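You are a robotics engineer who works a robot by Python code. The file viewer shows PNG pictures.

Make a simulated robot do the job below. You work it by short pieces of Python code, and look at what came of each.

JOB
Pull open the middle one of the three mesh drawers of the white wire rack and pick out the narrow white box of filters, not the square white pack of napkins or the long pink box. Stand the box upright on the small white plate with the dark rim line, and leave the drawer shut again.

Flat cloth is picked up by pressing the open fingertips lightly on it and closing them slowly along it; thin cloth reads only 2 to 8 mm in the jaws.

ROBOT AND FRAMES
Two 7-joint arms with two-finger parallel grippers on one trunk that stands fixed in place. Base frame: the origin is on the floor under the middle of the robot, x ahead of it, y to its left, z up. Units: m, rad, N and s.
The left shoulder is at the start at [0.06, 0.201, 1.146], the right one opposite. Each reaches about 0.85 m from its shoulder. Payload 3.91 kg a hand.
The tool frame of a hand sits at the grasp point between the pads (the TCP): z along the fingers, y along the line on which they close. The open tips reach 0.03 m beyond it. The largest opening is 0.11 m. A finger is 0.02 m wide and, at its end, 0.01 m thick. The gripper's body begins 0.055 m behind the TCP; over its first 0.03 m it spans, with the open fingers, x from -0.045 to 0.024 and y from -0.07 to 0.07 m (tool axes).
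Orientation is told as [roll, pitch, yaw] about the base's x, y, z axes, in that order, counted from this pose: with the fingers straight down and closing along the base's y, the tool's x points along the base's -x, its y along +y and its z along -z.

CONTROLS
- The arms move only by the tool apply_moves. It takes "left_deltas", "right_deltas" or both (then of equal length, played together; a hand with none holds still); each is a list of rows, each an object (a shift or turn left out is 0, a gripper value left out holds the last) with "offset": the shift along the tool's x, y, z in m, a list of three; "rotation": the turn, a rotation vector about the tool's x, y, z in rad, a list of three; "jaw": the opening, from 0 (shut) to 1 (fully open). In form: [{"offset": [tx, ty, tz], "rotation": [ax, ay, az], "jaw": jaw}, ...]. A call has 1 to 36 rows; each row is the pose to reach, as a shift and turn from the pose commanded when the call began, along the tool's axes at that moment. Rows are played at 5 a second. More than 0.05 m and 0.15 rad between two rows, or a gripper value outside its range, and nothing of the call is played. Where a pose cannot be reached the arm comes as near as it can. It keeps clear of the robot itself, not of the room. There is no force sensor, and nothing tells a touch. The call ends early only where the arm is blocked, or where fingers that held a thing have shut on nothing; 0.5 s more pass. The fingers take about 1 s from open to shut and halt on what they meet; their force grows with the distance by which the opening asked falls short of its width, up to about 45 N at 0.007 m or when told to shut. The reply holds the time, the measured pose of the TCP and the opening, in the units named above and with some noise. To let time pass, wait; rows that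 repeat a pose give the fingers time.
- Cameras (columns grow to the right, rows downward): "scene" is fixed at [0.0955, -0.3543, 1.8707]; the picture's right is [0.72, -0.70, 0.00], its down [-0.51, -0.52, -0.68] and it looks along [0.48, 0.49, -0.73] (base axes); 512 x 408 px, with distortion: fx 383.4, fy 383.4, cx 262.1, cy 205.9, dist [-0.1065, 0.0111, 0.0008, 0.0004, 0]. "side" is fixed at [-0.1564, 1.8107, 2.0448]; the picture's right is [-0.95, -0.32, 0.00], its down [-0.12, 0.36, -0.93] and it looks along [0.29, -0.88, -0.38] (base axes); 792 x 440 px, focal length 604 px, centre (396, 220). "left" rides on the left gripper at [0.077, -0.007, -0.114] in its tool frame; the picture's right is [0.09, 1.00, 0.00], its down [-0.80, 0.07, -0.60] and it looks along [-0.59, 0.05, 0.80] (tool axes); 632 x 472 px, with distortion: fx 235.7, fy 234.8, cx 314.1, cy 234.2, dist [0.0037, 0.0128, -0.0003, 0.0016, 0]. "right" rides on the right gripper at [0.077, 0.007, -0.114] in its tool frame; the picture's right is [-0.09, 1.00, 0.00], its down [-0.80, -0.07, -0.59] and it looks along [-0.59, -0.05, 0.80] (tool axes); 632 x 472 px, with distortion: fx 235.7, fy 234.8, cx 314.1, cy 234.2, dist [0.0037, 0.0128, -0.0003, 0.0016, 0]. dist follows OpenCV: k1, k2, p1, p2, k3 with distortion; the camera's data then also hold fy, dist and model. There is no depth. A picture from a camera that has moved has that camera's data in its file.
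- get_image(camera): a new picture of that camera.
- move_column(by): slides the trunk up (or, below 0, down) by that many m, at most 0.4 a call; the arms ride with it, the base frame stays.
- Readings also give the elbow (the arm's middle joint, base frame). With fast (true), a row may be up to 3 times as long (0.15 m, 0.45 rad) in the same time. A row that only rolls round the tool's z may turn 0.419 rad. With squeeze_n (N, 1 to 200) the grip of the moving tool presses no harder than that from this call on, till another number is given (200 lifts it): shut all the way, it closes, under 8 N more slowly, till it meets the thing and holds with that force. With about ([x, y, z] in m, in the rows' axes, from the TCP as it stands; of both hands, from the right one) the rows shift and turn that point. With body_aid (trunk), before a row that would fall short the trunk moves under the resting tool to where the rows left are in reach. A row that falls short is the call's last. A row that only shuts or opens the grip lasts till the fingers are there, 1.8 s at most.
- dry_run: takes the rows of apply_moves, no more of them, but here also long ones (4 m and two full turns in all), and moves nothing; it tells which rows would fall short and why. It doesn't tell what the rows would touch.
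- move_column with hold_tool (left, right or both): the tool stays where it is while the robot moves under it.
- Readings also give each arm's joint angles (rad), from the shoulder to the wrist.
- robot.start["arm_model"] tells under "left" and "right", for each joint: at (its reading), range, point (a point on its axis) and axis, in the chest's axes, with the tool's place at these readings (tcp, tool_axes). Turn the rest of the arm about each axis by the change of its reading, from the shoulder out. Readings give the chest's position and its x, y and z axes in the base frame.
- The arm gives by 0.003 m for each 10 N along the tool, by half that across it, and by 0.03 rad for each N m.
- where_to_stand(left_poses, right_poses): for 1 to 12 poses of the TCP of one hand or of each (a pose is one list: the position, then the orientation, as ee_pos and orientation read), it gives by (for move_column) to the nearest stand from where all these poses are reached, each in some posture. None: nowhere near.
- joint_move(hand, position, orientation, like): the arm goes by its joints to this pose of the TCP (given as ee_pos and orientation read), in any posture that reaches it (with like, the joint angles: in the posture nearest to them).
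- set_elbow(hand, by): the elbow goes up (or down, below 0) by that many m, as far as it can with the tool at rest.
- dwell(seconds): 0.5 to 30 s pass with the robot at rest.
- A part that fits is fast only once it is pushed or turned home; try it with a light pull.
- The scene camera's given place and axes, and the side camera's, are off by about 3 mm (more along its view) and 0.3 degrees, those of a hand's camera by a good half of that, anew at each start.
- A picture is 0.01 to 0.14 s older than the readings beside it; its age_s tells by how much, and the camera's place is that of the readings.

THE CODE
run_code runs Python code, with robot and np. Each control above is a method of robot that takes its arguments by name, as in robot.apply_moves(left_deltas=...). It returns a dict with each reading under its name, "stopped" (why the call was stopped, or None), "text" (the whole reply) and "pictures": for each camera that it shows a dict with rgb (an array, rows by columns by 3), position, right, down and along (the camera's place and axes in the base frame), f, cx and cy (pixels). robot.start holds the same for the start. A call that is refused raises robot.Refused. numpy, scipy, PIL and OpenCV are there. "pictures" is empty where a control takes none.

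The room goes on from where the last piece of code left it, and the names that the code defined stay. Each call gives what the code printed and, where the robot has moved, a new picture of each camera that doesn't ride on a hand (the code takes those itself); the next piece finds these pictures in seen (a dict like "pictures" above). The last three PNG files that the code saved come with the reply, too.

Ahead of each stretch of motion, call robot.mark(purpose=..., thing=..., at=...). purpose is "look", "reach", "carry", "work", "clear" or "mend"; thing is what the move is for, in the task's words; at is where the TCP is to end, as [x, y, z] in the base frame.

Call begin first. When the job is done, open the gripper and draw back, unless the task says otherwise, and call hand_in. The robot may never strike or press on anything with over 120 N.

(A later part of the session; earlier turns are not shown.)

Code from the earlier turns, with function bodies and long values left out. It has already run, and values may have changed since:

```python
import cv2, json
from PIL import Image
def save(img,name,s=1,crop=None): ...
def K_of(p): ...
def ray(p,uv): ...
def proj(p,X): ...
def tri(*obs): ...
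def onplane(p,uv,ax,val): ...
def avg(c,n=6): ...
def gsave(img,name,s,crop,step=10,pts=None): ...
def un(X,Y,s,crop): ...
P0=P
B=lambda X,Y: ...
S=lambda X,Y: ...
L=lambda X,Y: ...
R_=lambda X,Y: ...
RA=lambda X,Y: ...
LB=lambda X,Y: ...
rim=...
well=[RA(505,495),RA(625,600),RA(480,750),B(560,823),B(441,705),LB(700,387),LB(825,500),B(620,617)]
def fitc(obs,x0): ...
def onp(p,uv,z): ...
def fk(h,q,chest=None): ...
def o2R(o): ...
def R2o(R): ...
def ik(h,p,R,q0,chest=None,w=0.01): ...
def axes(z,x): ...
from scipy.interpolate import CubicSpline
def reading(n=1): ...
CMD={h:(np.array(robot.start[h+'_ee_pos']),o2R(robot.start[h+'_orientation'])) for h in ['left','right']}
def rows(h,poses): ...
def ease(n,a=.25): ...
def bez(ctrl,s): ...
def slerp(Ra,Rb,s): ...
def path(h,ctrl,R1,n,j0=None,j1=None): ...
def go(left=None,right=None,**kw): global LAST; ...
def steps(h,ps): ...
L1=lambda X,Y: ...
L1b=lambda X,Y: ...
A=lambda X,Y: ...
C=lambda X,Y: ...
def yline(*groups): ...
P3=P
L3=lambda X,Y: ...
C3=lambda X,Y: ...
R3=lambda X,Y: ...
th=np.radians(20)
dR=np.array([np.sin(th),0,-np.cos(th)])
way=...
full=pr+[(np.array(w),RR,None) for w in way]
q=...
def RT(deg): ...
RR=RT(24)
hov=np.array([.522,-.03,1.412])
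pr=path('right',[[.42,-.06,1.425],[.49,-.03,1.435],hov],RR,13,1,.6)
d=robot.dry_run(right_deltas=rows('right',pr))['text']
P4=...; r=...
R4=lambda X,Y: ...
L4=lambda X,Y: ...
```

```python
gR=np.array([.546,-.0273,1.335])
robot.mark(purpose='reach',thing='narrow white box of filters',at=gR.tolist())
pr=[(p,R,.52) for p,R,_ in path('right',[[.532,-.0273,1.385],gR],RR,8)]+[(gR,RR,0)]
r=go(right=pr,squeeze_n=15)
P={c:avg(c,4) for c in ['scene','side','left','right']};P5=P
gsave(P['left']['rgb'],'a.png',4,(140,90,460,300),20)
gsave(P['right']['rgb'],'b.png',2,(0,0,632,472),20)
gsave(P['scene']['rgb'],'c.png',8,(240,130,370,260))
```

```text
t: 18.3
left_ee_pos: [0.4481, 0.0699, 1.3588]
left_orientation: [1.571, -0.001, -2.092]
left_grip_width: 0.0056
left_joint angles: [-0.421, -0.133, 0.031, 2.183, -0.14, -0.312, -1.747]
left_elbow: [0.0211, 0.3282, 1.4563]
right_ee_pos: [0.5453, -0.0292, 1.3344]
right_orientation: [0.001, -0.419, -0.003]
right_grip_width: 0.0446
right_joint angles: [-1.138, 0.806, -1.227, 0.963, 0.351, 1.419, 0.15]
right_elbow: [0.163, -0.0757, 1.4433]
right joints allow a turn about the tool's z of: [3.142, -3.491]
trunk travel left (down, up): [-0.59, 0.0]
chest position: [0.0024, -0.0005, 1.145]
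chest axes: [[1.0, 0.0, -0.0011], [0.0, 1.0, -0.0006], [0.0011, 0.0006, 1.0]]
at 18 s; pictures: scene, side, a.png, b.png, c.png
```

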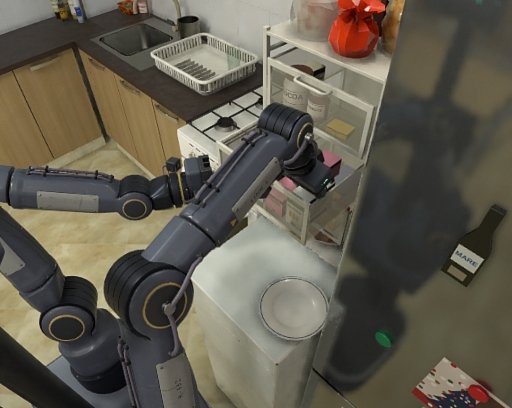

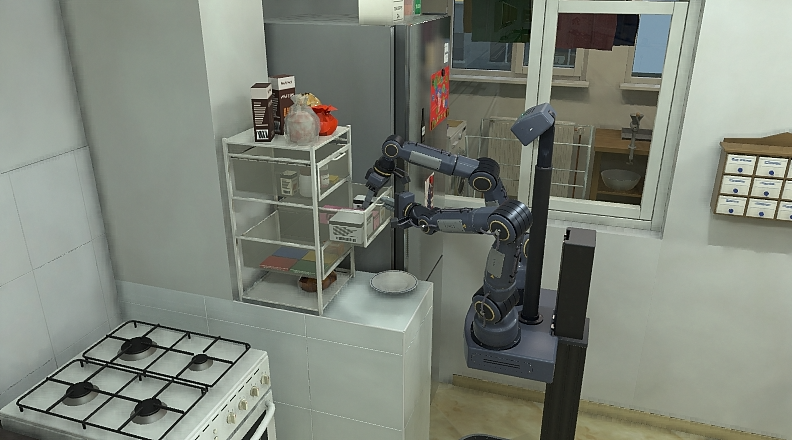

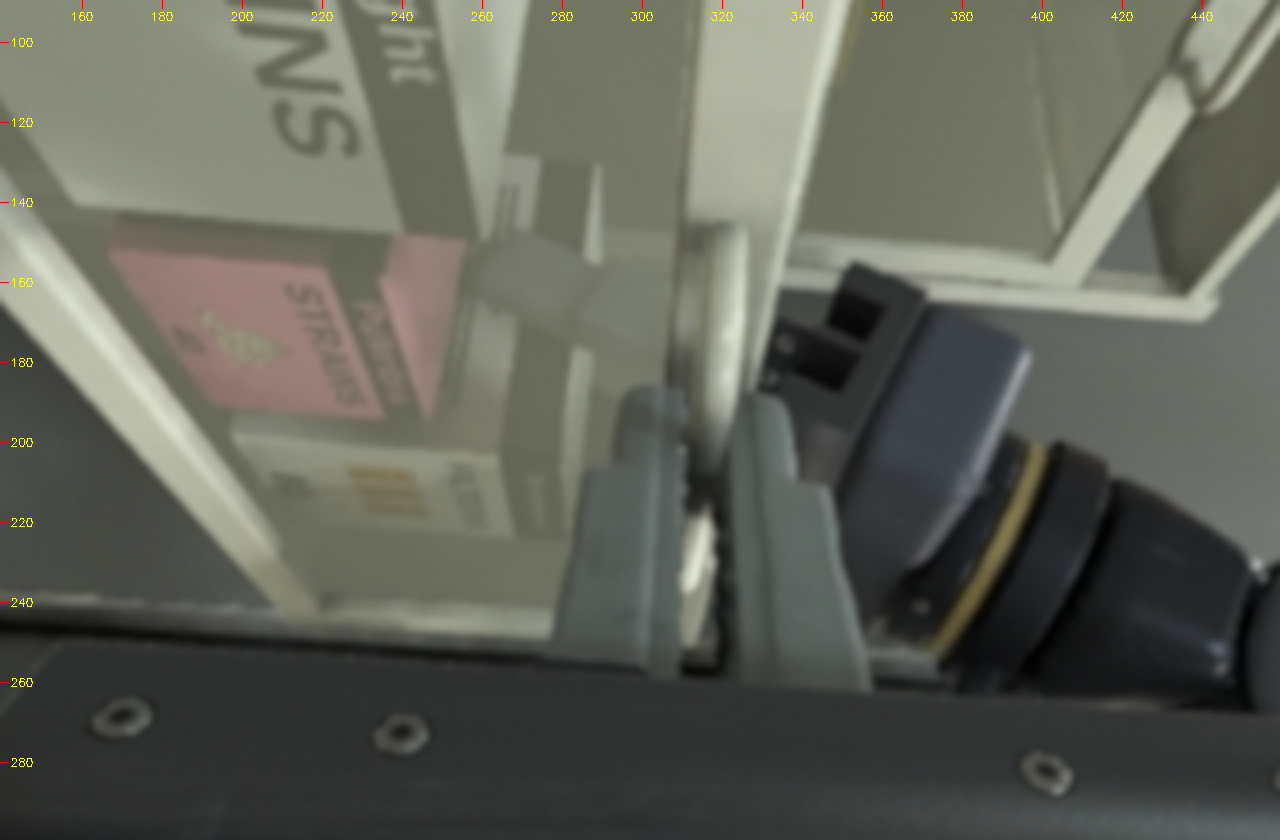

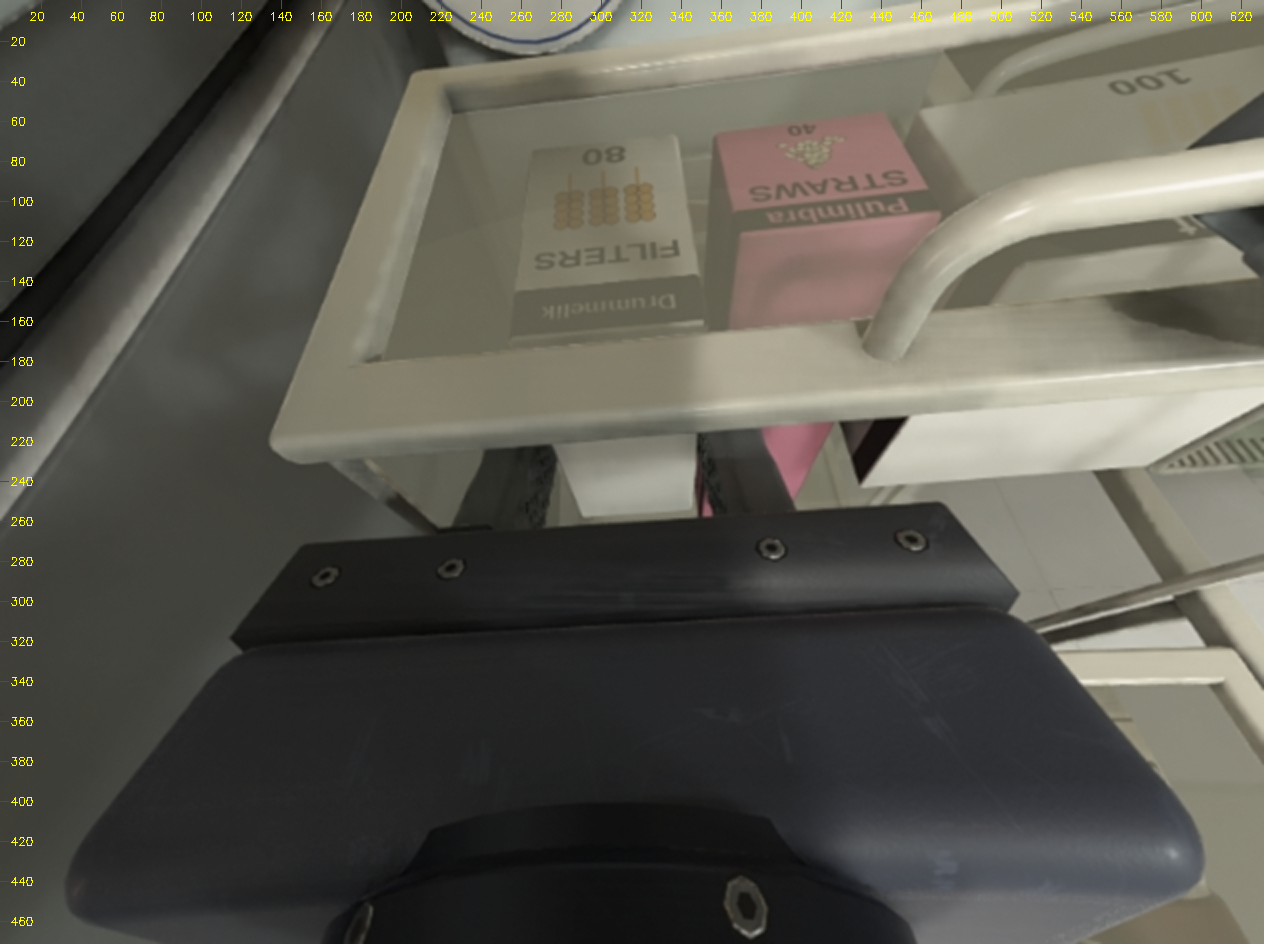

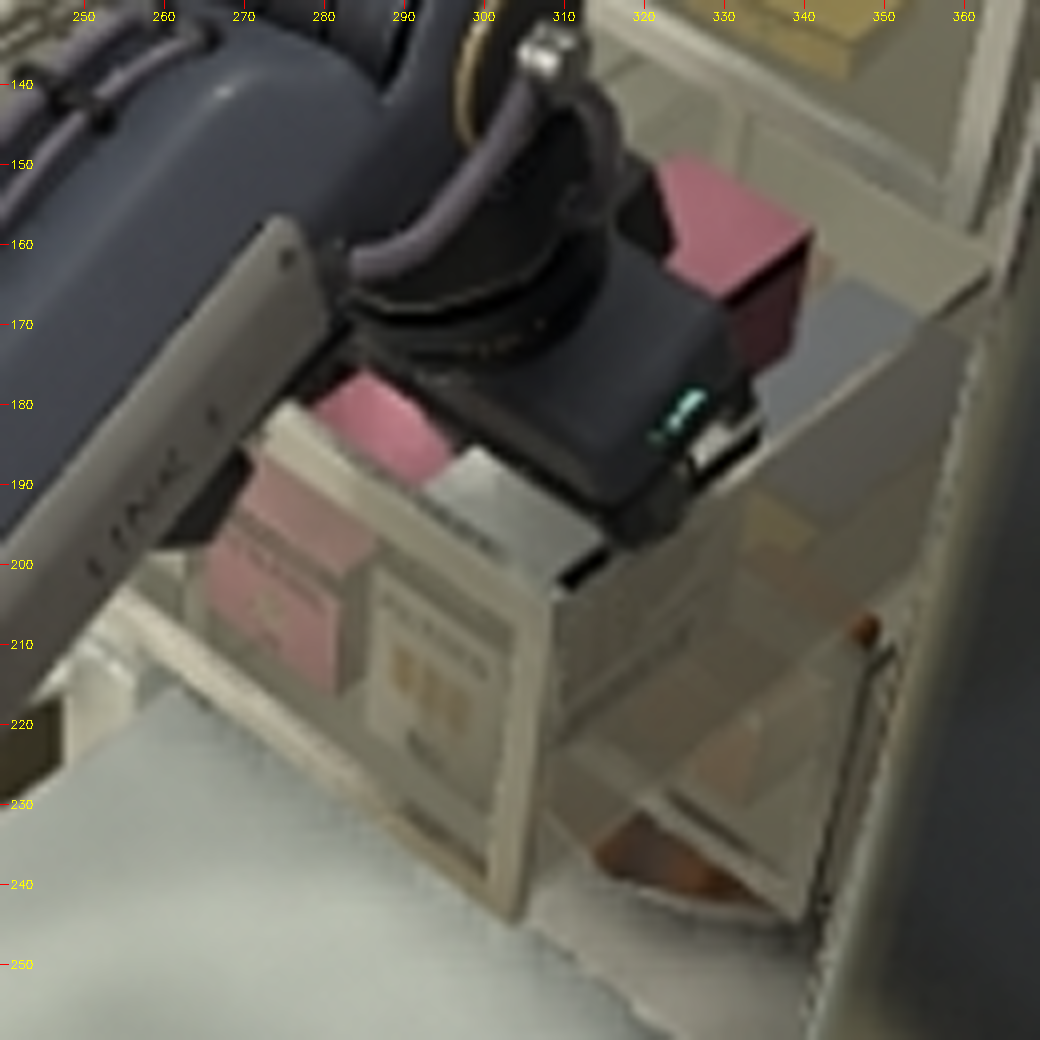

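```python
gm=np.array(r['right_ee_pos'])
def surf(lo,hi,n=9):
    g=np.stack(np.meshgrid(*[np.linspace(a,b,n) for a,b in zip(lo,hi)]),-1).reshape(-1,3);return g
boxT=(surf([.504,-.0517,1.2515],[.599,-.0067,1.3315],15)-gm)@RR
handT=np.vstack([surf([-.045,-.07,-.11],[.026,.07,-.055]),surf([-.035,-.06,-.24],[.035,.06,-.11]),surf([.05,-.025,-.14],[.10,.035,-.10])])
def dbox(X,lo,hi): return np.linalg.norm(np.maximum(0,np.maximum(np.array(lo)-X,X-np.array(hi))),axis=1).min()
OB={'front':([.479,-.077,1.243],[.487,.19,1.372]),'side':([.48,-.078,1.243],[.64,-.073,1.365]),'handle':([.457,.01,1.355],[.48,.1,1.367]),
    'rack':([.635,-.09,1.38],[.9,.21,1.57]),'tophandle':([.612,.01,1.49],[.64,.1,1.503]),'fridge':([.457,-.8,0],[1,-.162,1.9]),
    'lhand':([.30,.05,1.29],[.46,.2,1.43]),'rimfront':([.388,-.12,.97],[.405,-.03,1.002])}
W=np.array([[*gR,24],[.544,-.028,1.40,26],[.534,-.031,1.458,34],[.505,-.04,1.492,39],[.45,-.058,1.494,36],[.402,-.07,1.46,29],[.388,-.074,1.38,24.5],[.39,-.075,1.26,24],[.407,-.075,1.17,24],[.445,-.075,1.115,24],[.469,-.075,1.088,24]])
u=np.r_[0,np.cumsum(np.linalg.norm(np.diff(W[:,:3],axis=0),axis=1))];u/=u[-1]
cs=CubicSpline(u,W,bc_type='natural')
best={}
for s in np.linspace(0,1,200):
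    w=cs(s);R=RT(w[3])
    for nm,T in (('box',boxT),('hand',handT)):
        X=T@R.T+w[:3]
        for o,(lo,hi) in OB.items():
            d=dbox(X,lo,hi)
            if d<best.get((nm,o),(9,))[0]:best[(nm,o)]=(round(d,4),w.round(3))
for k,v in best.items():print(k,v)
pr=[(cs(s)[:3],RT(cs(s)[3]),None) for s in ease(30,.18)]
print(steps('right',pr))
print(robot.dry_run(right_deltas=rows('right',pr+[(np.array([.469,-.075,1.06]),RR,None)]))['text'])
```

```text
('box', 'front') (np.float64(0.0165), array([ 0.545, -0.028,  1.386, 25.028]))
('box', 'side') (np.float64(0.0199), array([ 5.3400e-01, -3.1000e-02,  1.4580e+00,  3.3949e+01]))
('box', 'handle') (np.float64(0.0281), array([ 0.545, -0.028,  1.376, 24.552]))
('box', 'rack') (np.float64(0.0326), array([ 5.3700e-01, -3.0000e-02,  1.4510e+00,  3.2901e+01]))
('box', 'tophandle') (np.float64(0.0385), array([ 5.310e-01, -3.200e-02,  1.464e+00,  3.497e+01]))
('box', 'fridge') (np.float64(0.0645), array([ 0.467, -0.075,  1.091, 24.   ]))
('box', 'lhand') (np.float64(0.0689), array([ 5.2800e-01, -3.3000e-02,  1.4700e+00,  3.5938e+01]))
('box', 'rimfront') (np.float64(0.019), array([ 0.46 , -0.075,  1.098, 24.001]))
('hand', 'front') (np.float64(0.0132), array([ 0.546, -0.027,  1.335, 24.   ]))
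('hand', 'side') (np.float64(0.0098), array([ 0.546, -0.027,  1.335, 24.   ]))
('hand', 'handle') (np.float64(0.0213), array([ 0.546, -0.027,  1.335, 24.   ]))
('hand', 'rack') (np.float64(0.0703), array([ 0.546, -0.027,  1.335, 24.   ]))
('hand', 'tophandle') (np.float64(0.0544), array([ 0.543, -0.028,  1.411, 27.071]))
('hand', 'fridge') (np.float64(0.017), array([ 0.469, -0.075,  1.088, 24.   ]))
('hand', 'lhand') (np.float64(0.0185), array([ 0.546, -0.027,  1.335, 24.   ]))
('hand', 'rimfront') (np.float64(0.1269), array([ 0.469, -0.075,  1.088, 24.   ]))
(np.float64(0.029186842965535524), 0.07289081210872052)
every row is in reach
at 18 s; pictures: scene, side
```

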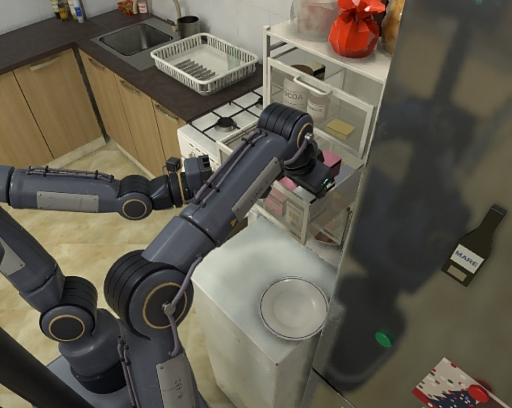

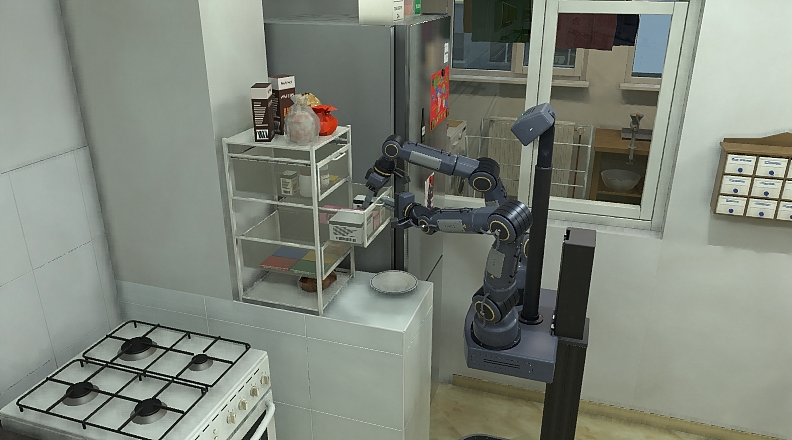

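```python
def vline(*groups):
    Ar=[];b=[]
    for p,uv in groups:
        o,v=ray(p,uv);n=np.array([v[1],-v[0]]);n/=np.linalg.norm(n);Ar.append(n);b.append(n@o[:2])
    x,*_=np.linalg.lstsq(np.array(Ar),np.array(b),rcond=None);return x.round(4),(np.array(Ar)@x-b).round(4)
f1=vline(R4(200,355),R4(40,670),L4(1100,540),C3(852,200));f2=vline(R4(130,130),L4(1100,608),C3(950,200));print(f1,f2)
if f1[0][1]<-.157 and f2[0][1]<-.157:
    robot.mark(purpose='carry',thing='narrow white box of filters',at=[.469,-.075,1.066])
    r=go(right=pr)
    P={c:avg(c,8) for c in ['scene','side','left','right']};P6=P
    gsave(P['left']['rgb'],'a.png',5,(0,120,200,330),20)
    gsave(P['right']['rgb'],'b.png',2,(0,0,632,472),20)
    gsave(P['side']['rgb'],'c.png',10,(350,210,460,310))
```

```text
(array([ 0.5204, -0.1782]), array([-0.0019,  0.0018, -0.005 ,  0.0051])) (array([ 0.4471, -0.1137]), array([-0.0026, -0.0022,  0.0047]))
at 18 s; pictures: none, as the robot has not moved
```

```python
def az(p,uv):
    o,v=ray(p,uv);return o[:2].round(3),[(x,round(float(o[1]+v[1]/v[0]*(x-o[0])),4)) for x in (.46,.47,.48,.51,.52)]
print('start right cam')
for XY in [(195,1150),(243,1150),(258,1150),(318,1150),(232,655)]: print(XY,az(P0['right'],un(*XY,6,(270,60))))
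print('hover right cam')
for XY in [(60,100),(110,110),(150,118),(160,215),(200,215),(200,355),(40,670)]: print(XY,az(*R4(*XY)))
print('scene silhouette',az(*A(850,530)),az(*A(745,1000)))
def ov(p,name,s):
    im=cv2.resize(p['rgb'],None,fx=s,fy=s,interpolation=cv2.INTER_CUBIC).copy()
    for xy,col in (((.47,-.165),(255,0,0)),((.515,-.165),(0,255,0)),((.447,-.114),(0,0,255))):
        X=np.array([[*xy,z] for z in np.arange(1.0,1.8,.01)]);X=X[(X-p['position'])@p['along']>.05]
        for u_,v_ in proj(p,X):
            if abs(u_)<2000 and abs(v_)<2000: cv2.circle(im,(int((u_+.5)*s),int((v_+.5)*s)),1,col,-1)
    Image.fromarray(im).save(name)
ov(P4['right'],'a.png',2);ov(P3['left'],'b.png',2);ov(P4['scene'],'c.png',2)
```

```text
start right cam
(195, 1150) (array([ 0.263, -0.15 ]), [(0.46, -0.1814), (0.47, -0.183), (0.48, -0.1846), (0.51, -0.1894), (0.52, -0.191)])
(243, 1150) (array([ 0.263, -0.15 ]), [(0.46, -0.1711), (0.47, -0.1722), (0.48, -0.1733), (0.51, -0.1765), (0.52, -0.1776)])
(258, 1150) (array([ 0.263, -0.15 ]), [(0.46, -0.1679), (0.47, -0.1689), (0.48, -0.1698), (0.51, -0.1725), (0.52, -0.1735)])
(318, 1150) (array([ 0.263, -0.15 ]), [(0.46, -0.1553), (0.47, -0.1556), (0.48, -0.1558), (0.51, -0.1567), (0.52, -0.157)])
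(232, 655) (array([ 0.263, -0.15 ]), [(0.46, -0.1777), (0.47, -0.1791), (0.48, -0.1806), (0.51, -0.1848), (0.52, -0.1862)])
hover right cam
(60, 100) (array([ 0.404, -0.021]), [(0.46, -0.1777), (0.47, -0.2059), (0.48, -0.234), (0.51, -0.3186), (0.52, -0.3468)])
(110, 110) (array([ 0.404, -0.021]), [(0.46, -0.1607), (0.47, -0.1859), (0.48, -0.211), (0.51, -0.2864), (0.52, -0.3115)])
(150, 118) (array([ 0.404, -0.021]), [(0.46, -0.1475), (0.47, -0.1702), (0.48, -0.193), (0.51, -0.2612), (0.52, -0.284)])
(160, 215) (array([ 0.404, -0.021]), [(0.46, -0.1249), (0.47, -0.1436), (0.48, -0.1622), (0.51, -0.2183), (0.52, -0.237)])
(200, 215) (array([ 0.404, -0.021]), [(0.46, -0.1156), (0.47, -0.1326), (0.48, -0.1496), (0.51, -0.2007), (0.52, -0.2177)])
(200, 355) (array([ 0.404, -0.021]), [(0.46, -0.0979), (0.47, -0.1118), (0.48, -0.1256), (0.51, -0.1671), (0.52, -0.181)])
(40, 670) (array([ 0.404, -0.021]), [(0.46, -0.0949), (0.47, -0.1082), (0.48, -0.1215), (0.51, -0.1613), (0.52, -0.1746)])
scene silhouette (array([ 0.096, -0.354]), [(0.46, -0.1725), (0.47, -0.1675), (0.48, -0.1625), (0.51, -0.1476), (0.52, -0.1426)]) (array([ 0.096, -0.354]), [(0.46, -0.1745), (0.47, -0.1695), (0.48, -0.1646), (0.51, -0.1498), (0.52, -0.1449)])
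at 18 s; pictures: a.png, b.png, c.png
```

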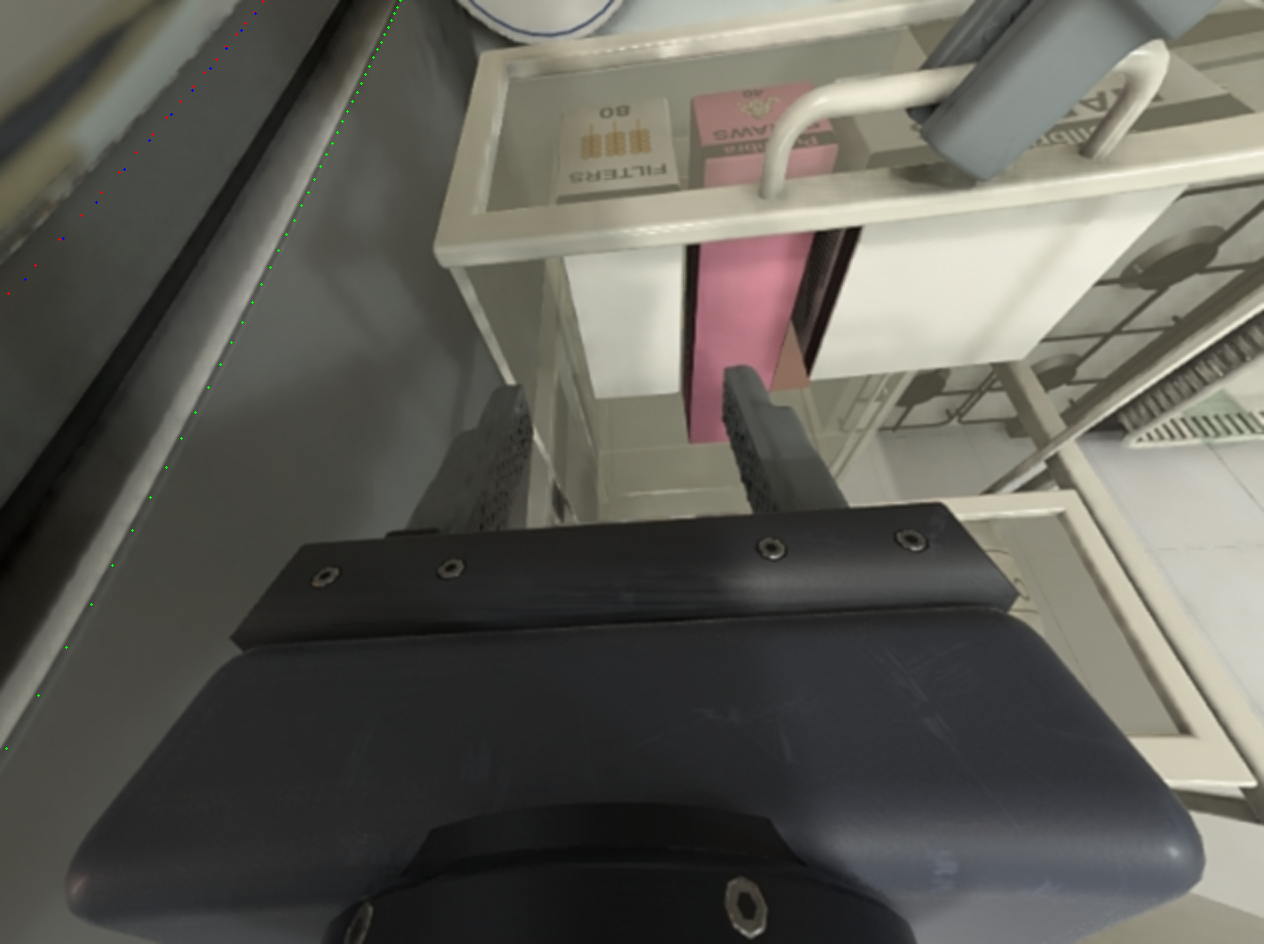

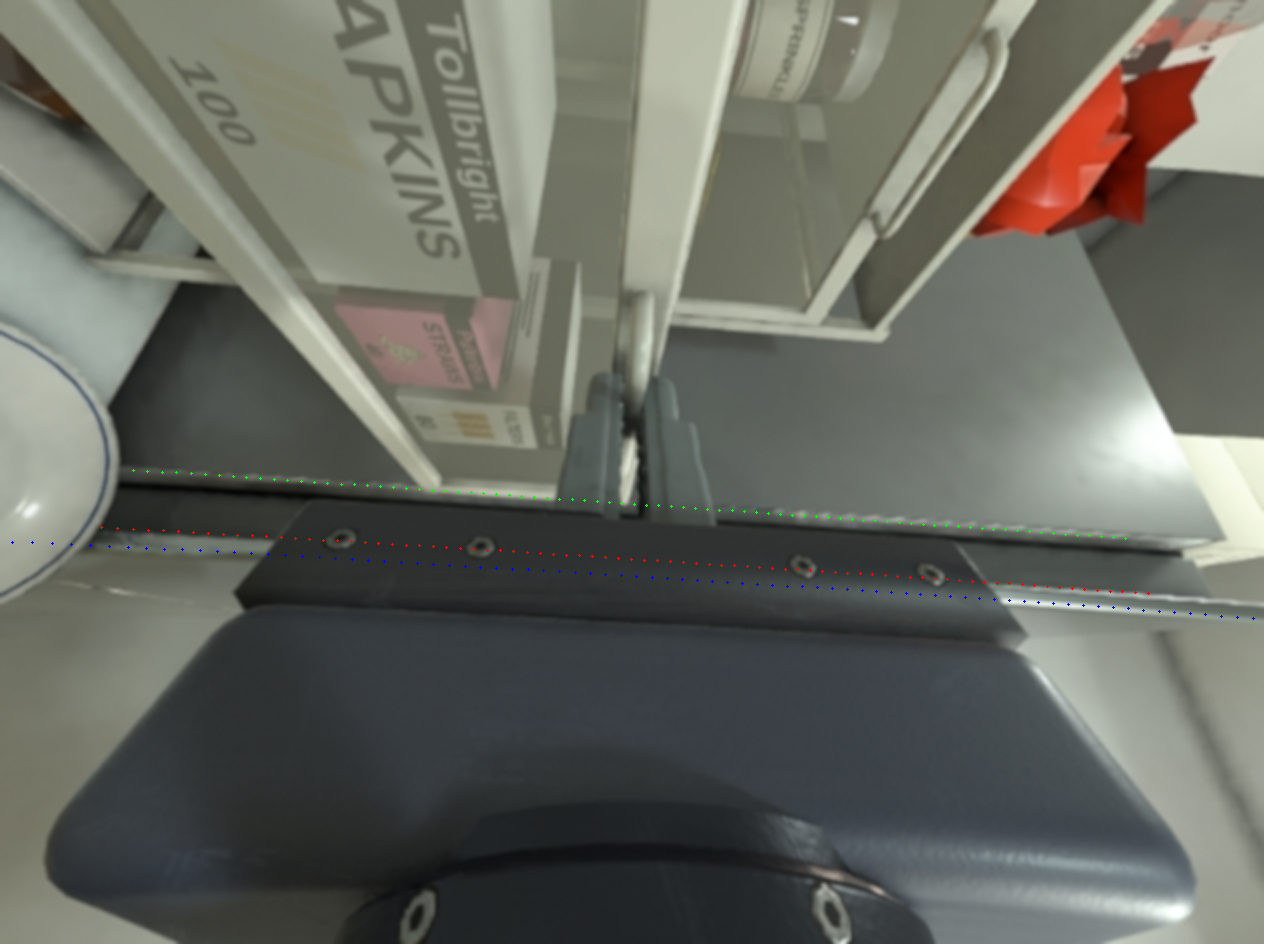

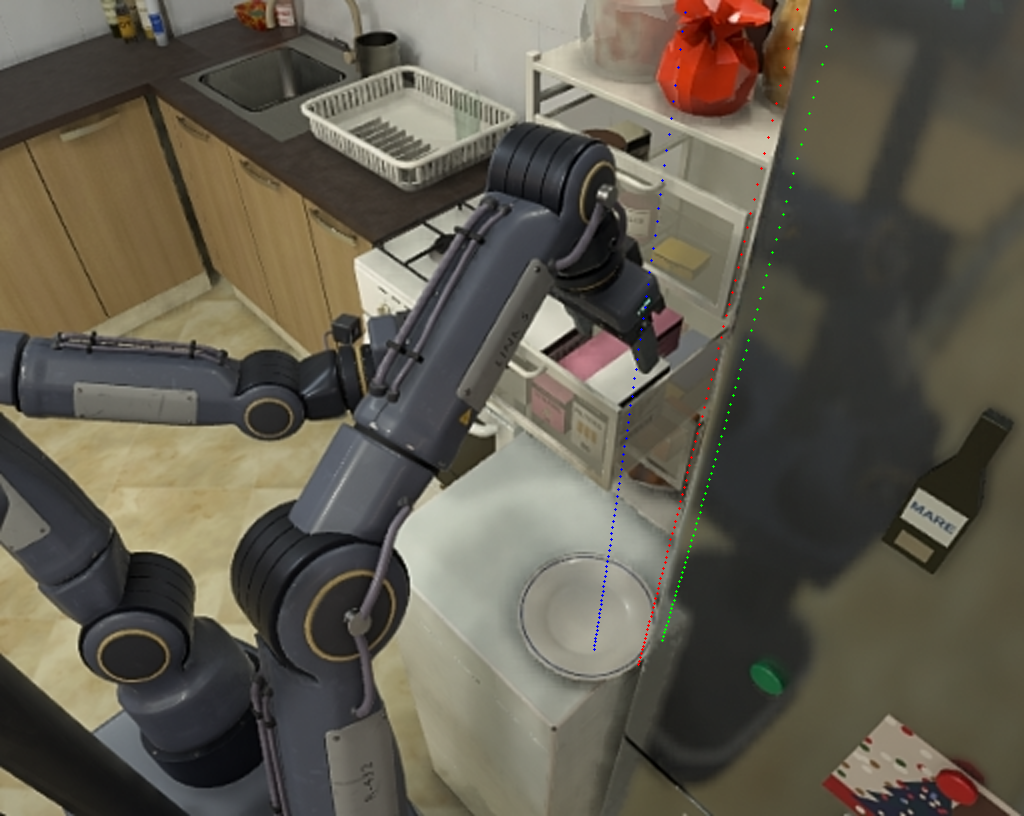

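```python
robot.mark(purpose='carry',thing='narrow white box of filters',at=[.469,-.075,1.066])
r=go(right=pr)
P={c:avg(c,8) for c in ['scene','side','left','right']};P6=P
gsave(P['scene']['rgb'],'a.png',8,(220,230,360,370),10)
gsave(P['right']['rgb'],'b.png',2,(0,0,632,472),20)
gsave(P['side']['rgb'],'c.png',10,(350,210,460,310))
```

```text
t: 24.8
left_ee_pos: [0.4475, 0.07, 1.3588]
left_orientation: [1.57, 0.0, -2.095]
left_grip_width: 0.0056
left_joint angles: [-0.428, -0.134, 0.024, 2.182, -0.157, -0.309, -1.731]
left_elbow: [0.0214, 0.3328, 1.4568]
right_ee_pos: [0.4684, -0.0755, 1.0895]
right_orientation: [-0.001, -0.42, 0.001]
right_grip_width: 0.0446
right_joint angles: [-1.246, 0.716, -1.063, 1.93, 0.29, 0.529, 0.096]
right_elbow: [0.1303, -0.0902, 1.4562]
right joints allow a turn about the tool's z of: [3.665, -4.014]
trunk travel left (down, up): [-0.59, 0.0]
chest position: [0.0022, -0.0004, 1.1445]
chest axes: [[1.0, 0.0, -0.0008], [0.0, 1.0, -0.0007], [0.0008, 0.0007, 1.0]]
at 25 s; pictures: scene, side, a.png, b.png, c.png
```

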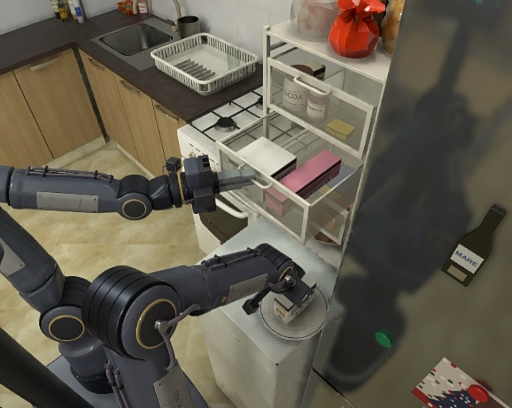

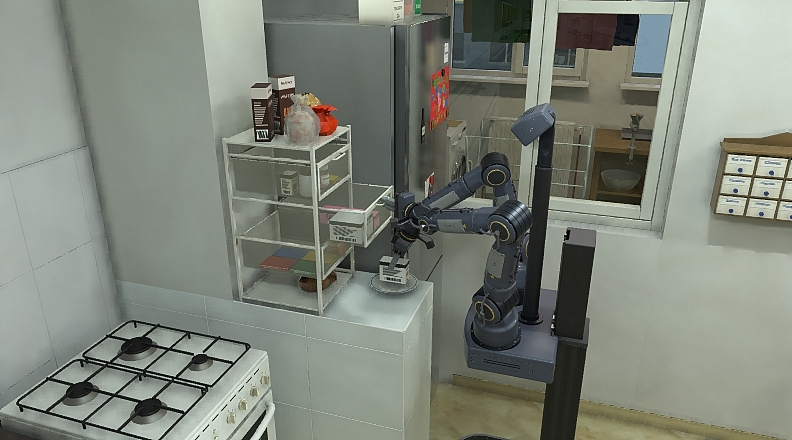

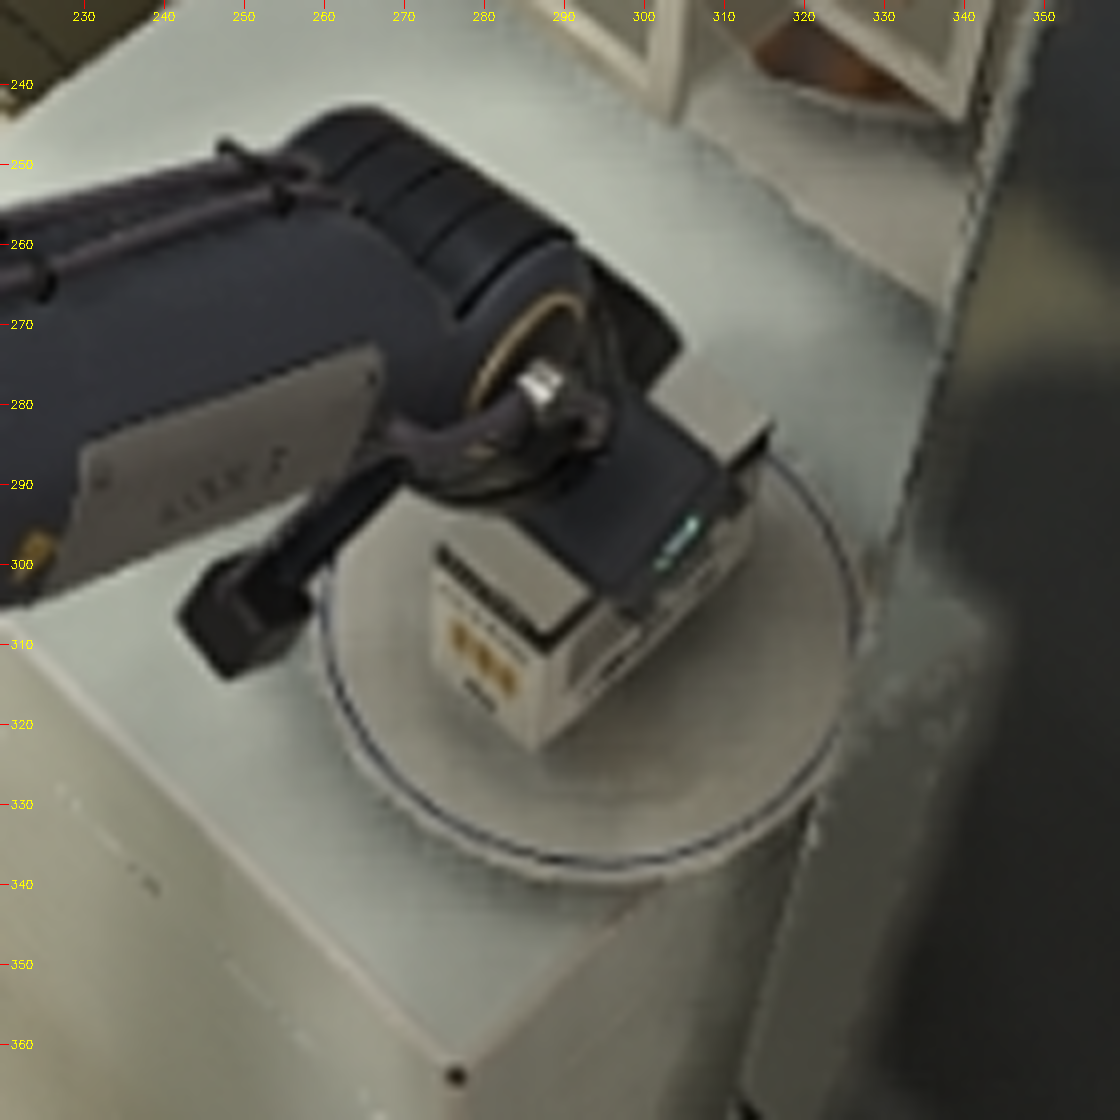

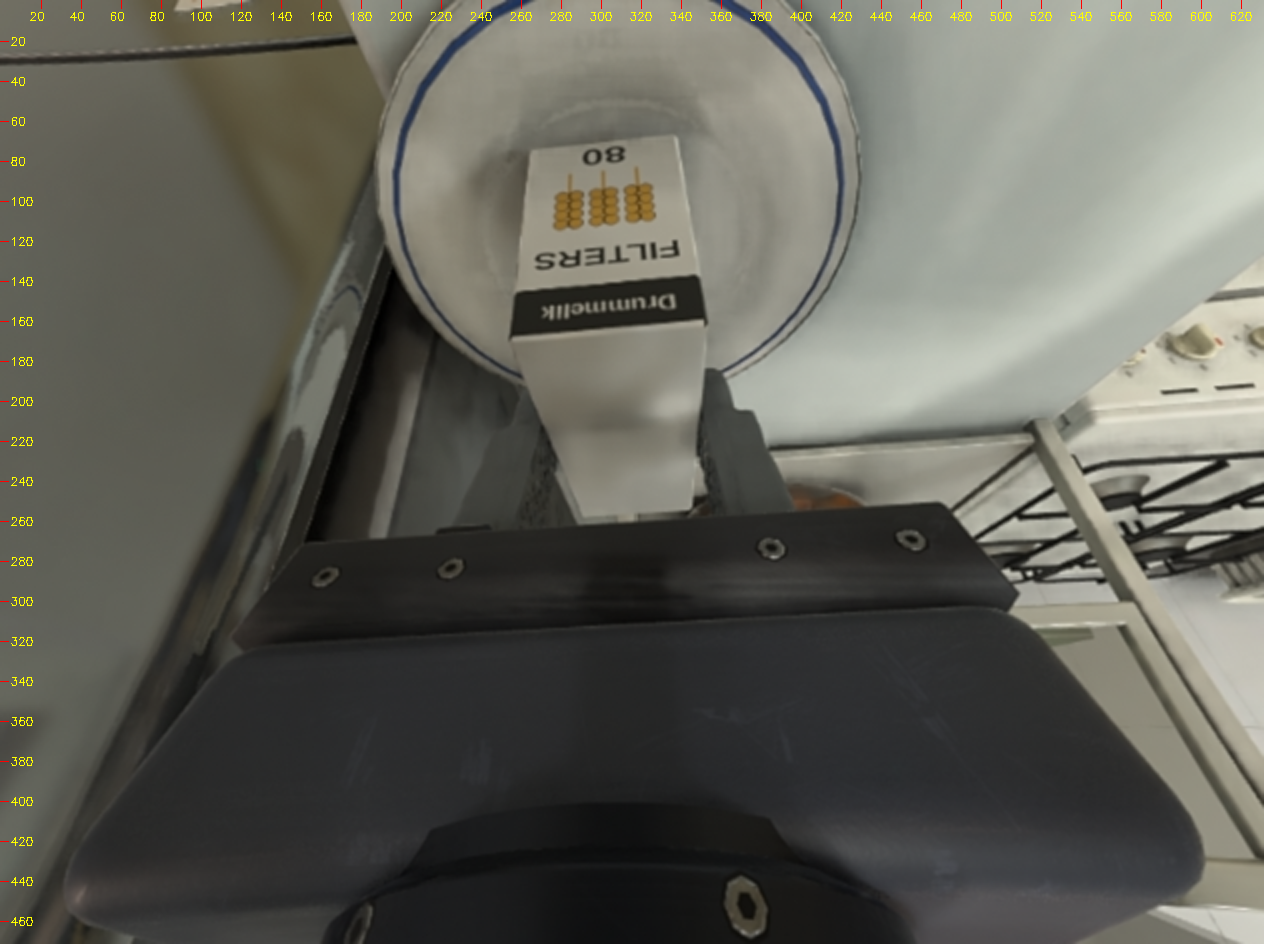

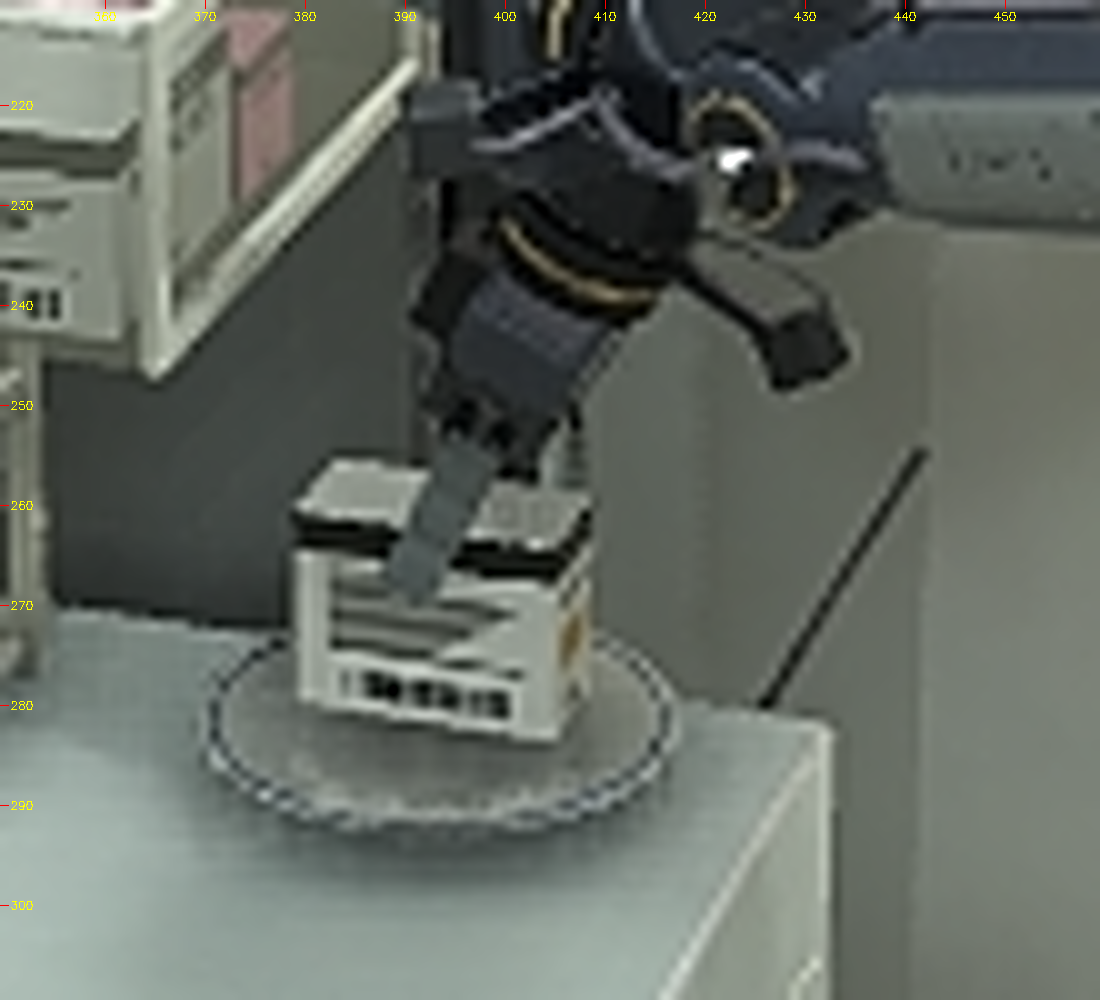

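```python
R6=lambda X,Y:(P6['right'],un(X,Y,2,(0,0)))
im=P6['right']['rgb'].astype(int)
m=(im[...,2]-im[...,0]>30);m[195:]=0;m[:,:192]=0;m[:,430:]=0
vs,us=np.nonzero(m);print(len(us))
close=[(P6['right'],(float(a),float(b))) for a,b in zip(us[::12],vs[::12])]
print('rim all',fitc(rim*3+close,[.47,-.07,.99,.08]))
print('rim hand cams',fitc(rim[:14]*3+close,[.47,-.07,.99,.08]))
w6=[R6(620,101),R6(560,112),R6(690,115),R6(485,230),R6(765,230)]
print('well',fitc(well+w6,[.47,-.07,.98,.05]))
for z in (.98,.985,.99): print(z,[np.hypot(*(onp(p,uv,z)[:2]-[.4753,-.0755])).round(4) for p,uv in w6])
S6=lambda X,Y:(P6['side'],un(X,Y,10,(350,210)));A6=lambda X,Y:(P6['scene'],un(X,Y,8,(220,230)))
print('box FBL',tri(R6(677,135),S6(558,742),A6(436,661)))
print('box FBR',tri(R6(530,150),S6(592,692),A6(536,750)))
print('box FTL',tri(R6(707,320),S6(556,551),A6(438,544)))
print('box BTL',tri(R6(693,511),S6(294,511)))
print('rack foot',tri(R6(1040,422),(P0['side'],un(483,1018,4,(200,60)))))
g=P6['right']['rgb'].astype(float);g=np.clip((g-90)*2.5,0,255).astype(np.uint8)
gsave(g,'a.png',5,(180,0,440,200))
```

```text
512
rim all (array([ 0.475 , -0.0753,  0.9994,  0.0826]), np.float64(0.0023288439264061156))
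rim hand cams (array([ 0.475 , -0.0758,  0.9981,  0.0827]), np.float64(0.002535007630504696))
well (array([ 0.4738, -0.0748,  0.9919,  0.0521]), np.float64(0.004560349450827048))
0.98 [np.float64(0.0508), np.float64(0.0515), np.float64(0.0526), np.float64(0.0541), np.float64(0.0604)]
0.985 [np.float64(0.0529), np.float64(0.0533), np.float64(0.0542), np.float64(0.0532), np.float64(0.0591)]
0.99 [np.float64(0.055), np.float64(0.0552), np.float64(0.0559), np.float64(0.0526), np.float64(0.0579)]
box FBL (array([ 0.429 , -0.0535,  1.0012]), [0.0025, 0.0014, 0.0012])
box FBR (array([ 0.4293, -0.0971,  1.0007]), [0.0032, 0.0014, 0.0019])
box FTL (array([ 0.4293, -0.0534,  1.0778]), [0.0012, 0.0025, 0.0016])
box BTL (array([ 0.531 , -0.0525,  1.0796]), [0.0006, 0.0006])
rack foot (array([0.6494, 0.2038, 0.977 ]), [0.002, 0.002])
at 25 s; pictures: a.png
```

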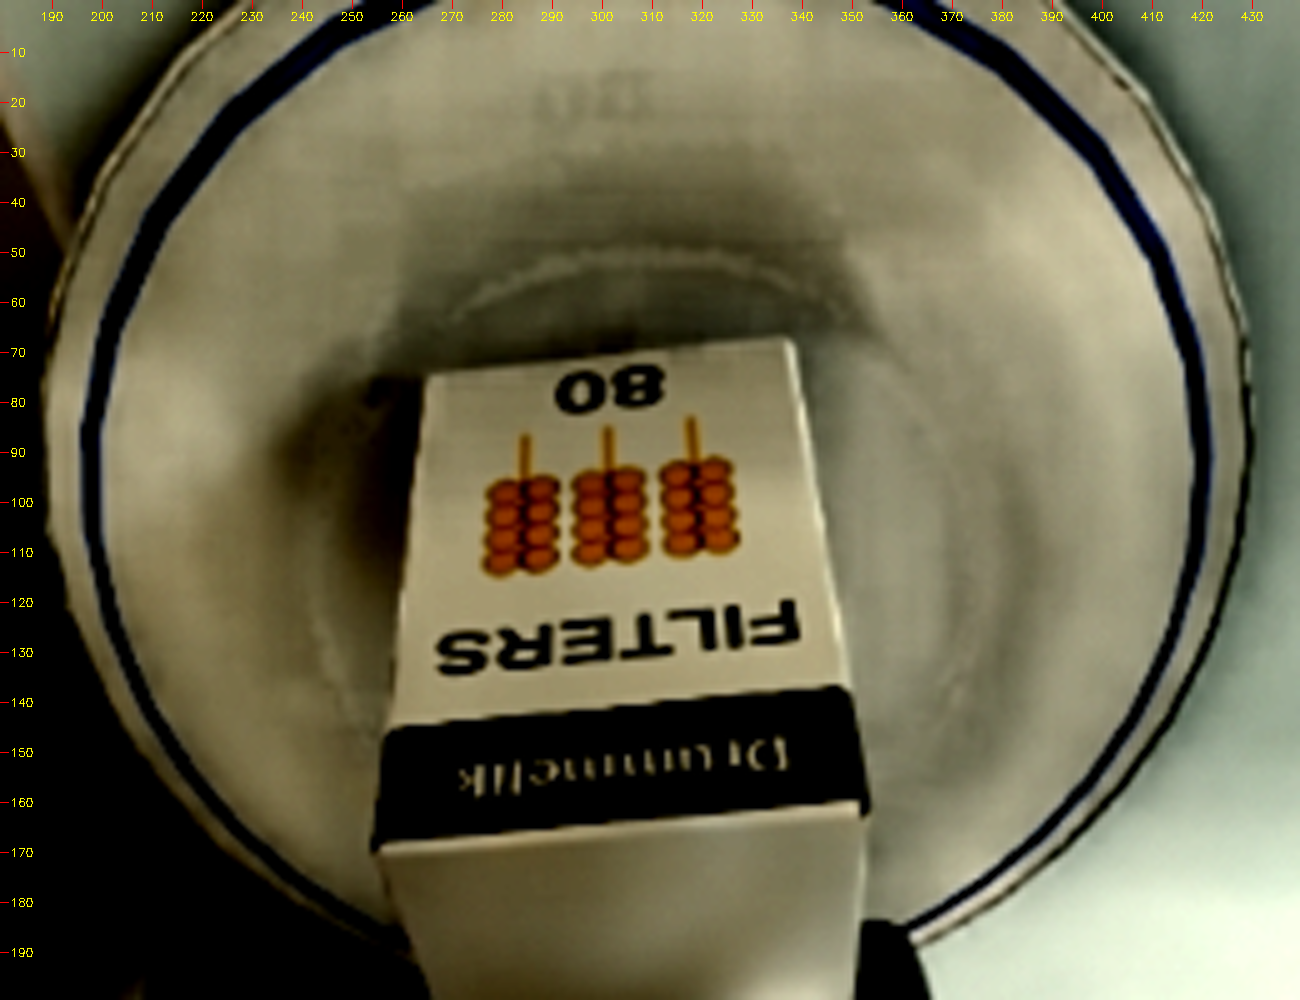

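```python
sR=np.array([.468,-.075,1.0675])
robot.mark(purpose='carry',thing='narrow white box of filters',at=sR.tolist())
r=go(right=path('right',[sR],RR,6))
P={c:avg(c,6) for c in ['scene','side','right']};P7=P
g=P7['right']['rgb'].astype(float);g=np.clip((g-60)*2,0,255).astype(np.uint8)
gsave(g,'a.png',5,(180,0,440,200))
gsave(P['side']['rgb'],'c.png',10,(350,210,460,310))
G=lambda p:cv2.cvtColor(p['right']['rgb'],cv2.COLOR_RGB2GRAY)[76:165,268:338].astype(np.float32)
print('shift of box in hand',cv2.phaseCorrelate(G(P6),G(P7)))
```

```text
t: 26.2
left_ee_pos: [0.4476, 0.07, 1.3588]
left_orientation: [1.57, 0.0, -2.095]
left_grip_width: 0.0056
left_joint angles: [-0.428, -0.133, 0.024, 2.183, -0.157, -0.311, -1.731]
left_elbow: [0.0214, 0.3328, 1.4568]
right_ee_pos: [0.4699, -0.0738, 1.0704]
right_orientation: [-0.004, -0.425, 0.005]
right_grip_width: 0.0449
right_joint angles: [-1.208, 0.738, -1.019, 1.95, 0.307, 0.471, 0.086]
right_elbow: [0.1416, -0.0873, 1.4549]
right joints allow a turn about the tool's z of: [3.665, -4.189]
trunk travel left (down, up): [-0.59, 0.0]
chest position: [0.0018, 0.0019, 1.1463]
chest axes: [[1.0, 0.0001, -0.0008], [-0.0001, 1.0, -0.0009], [0.0008, 0.0009, 1.0]]
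shift of box in hand ((-0.690363246044349, 0.712527977158004), 0.906118772647999)
at 26 s; pictures: scene, side, a.png, c.png
```

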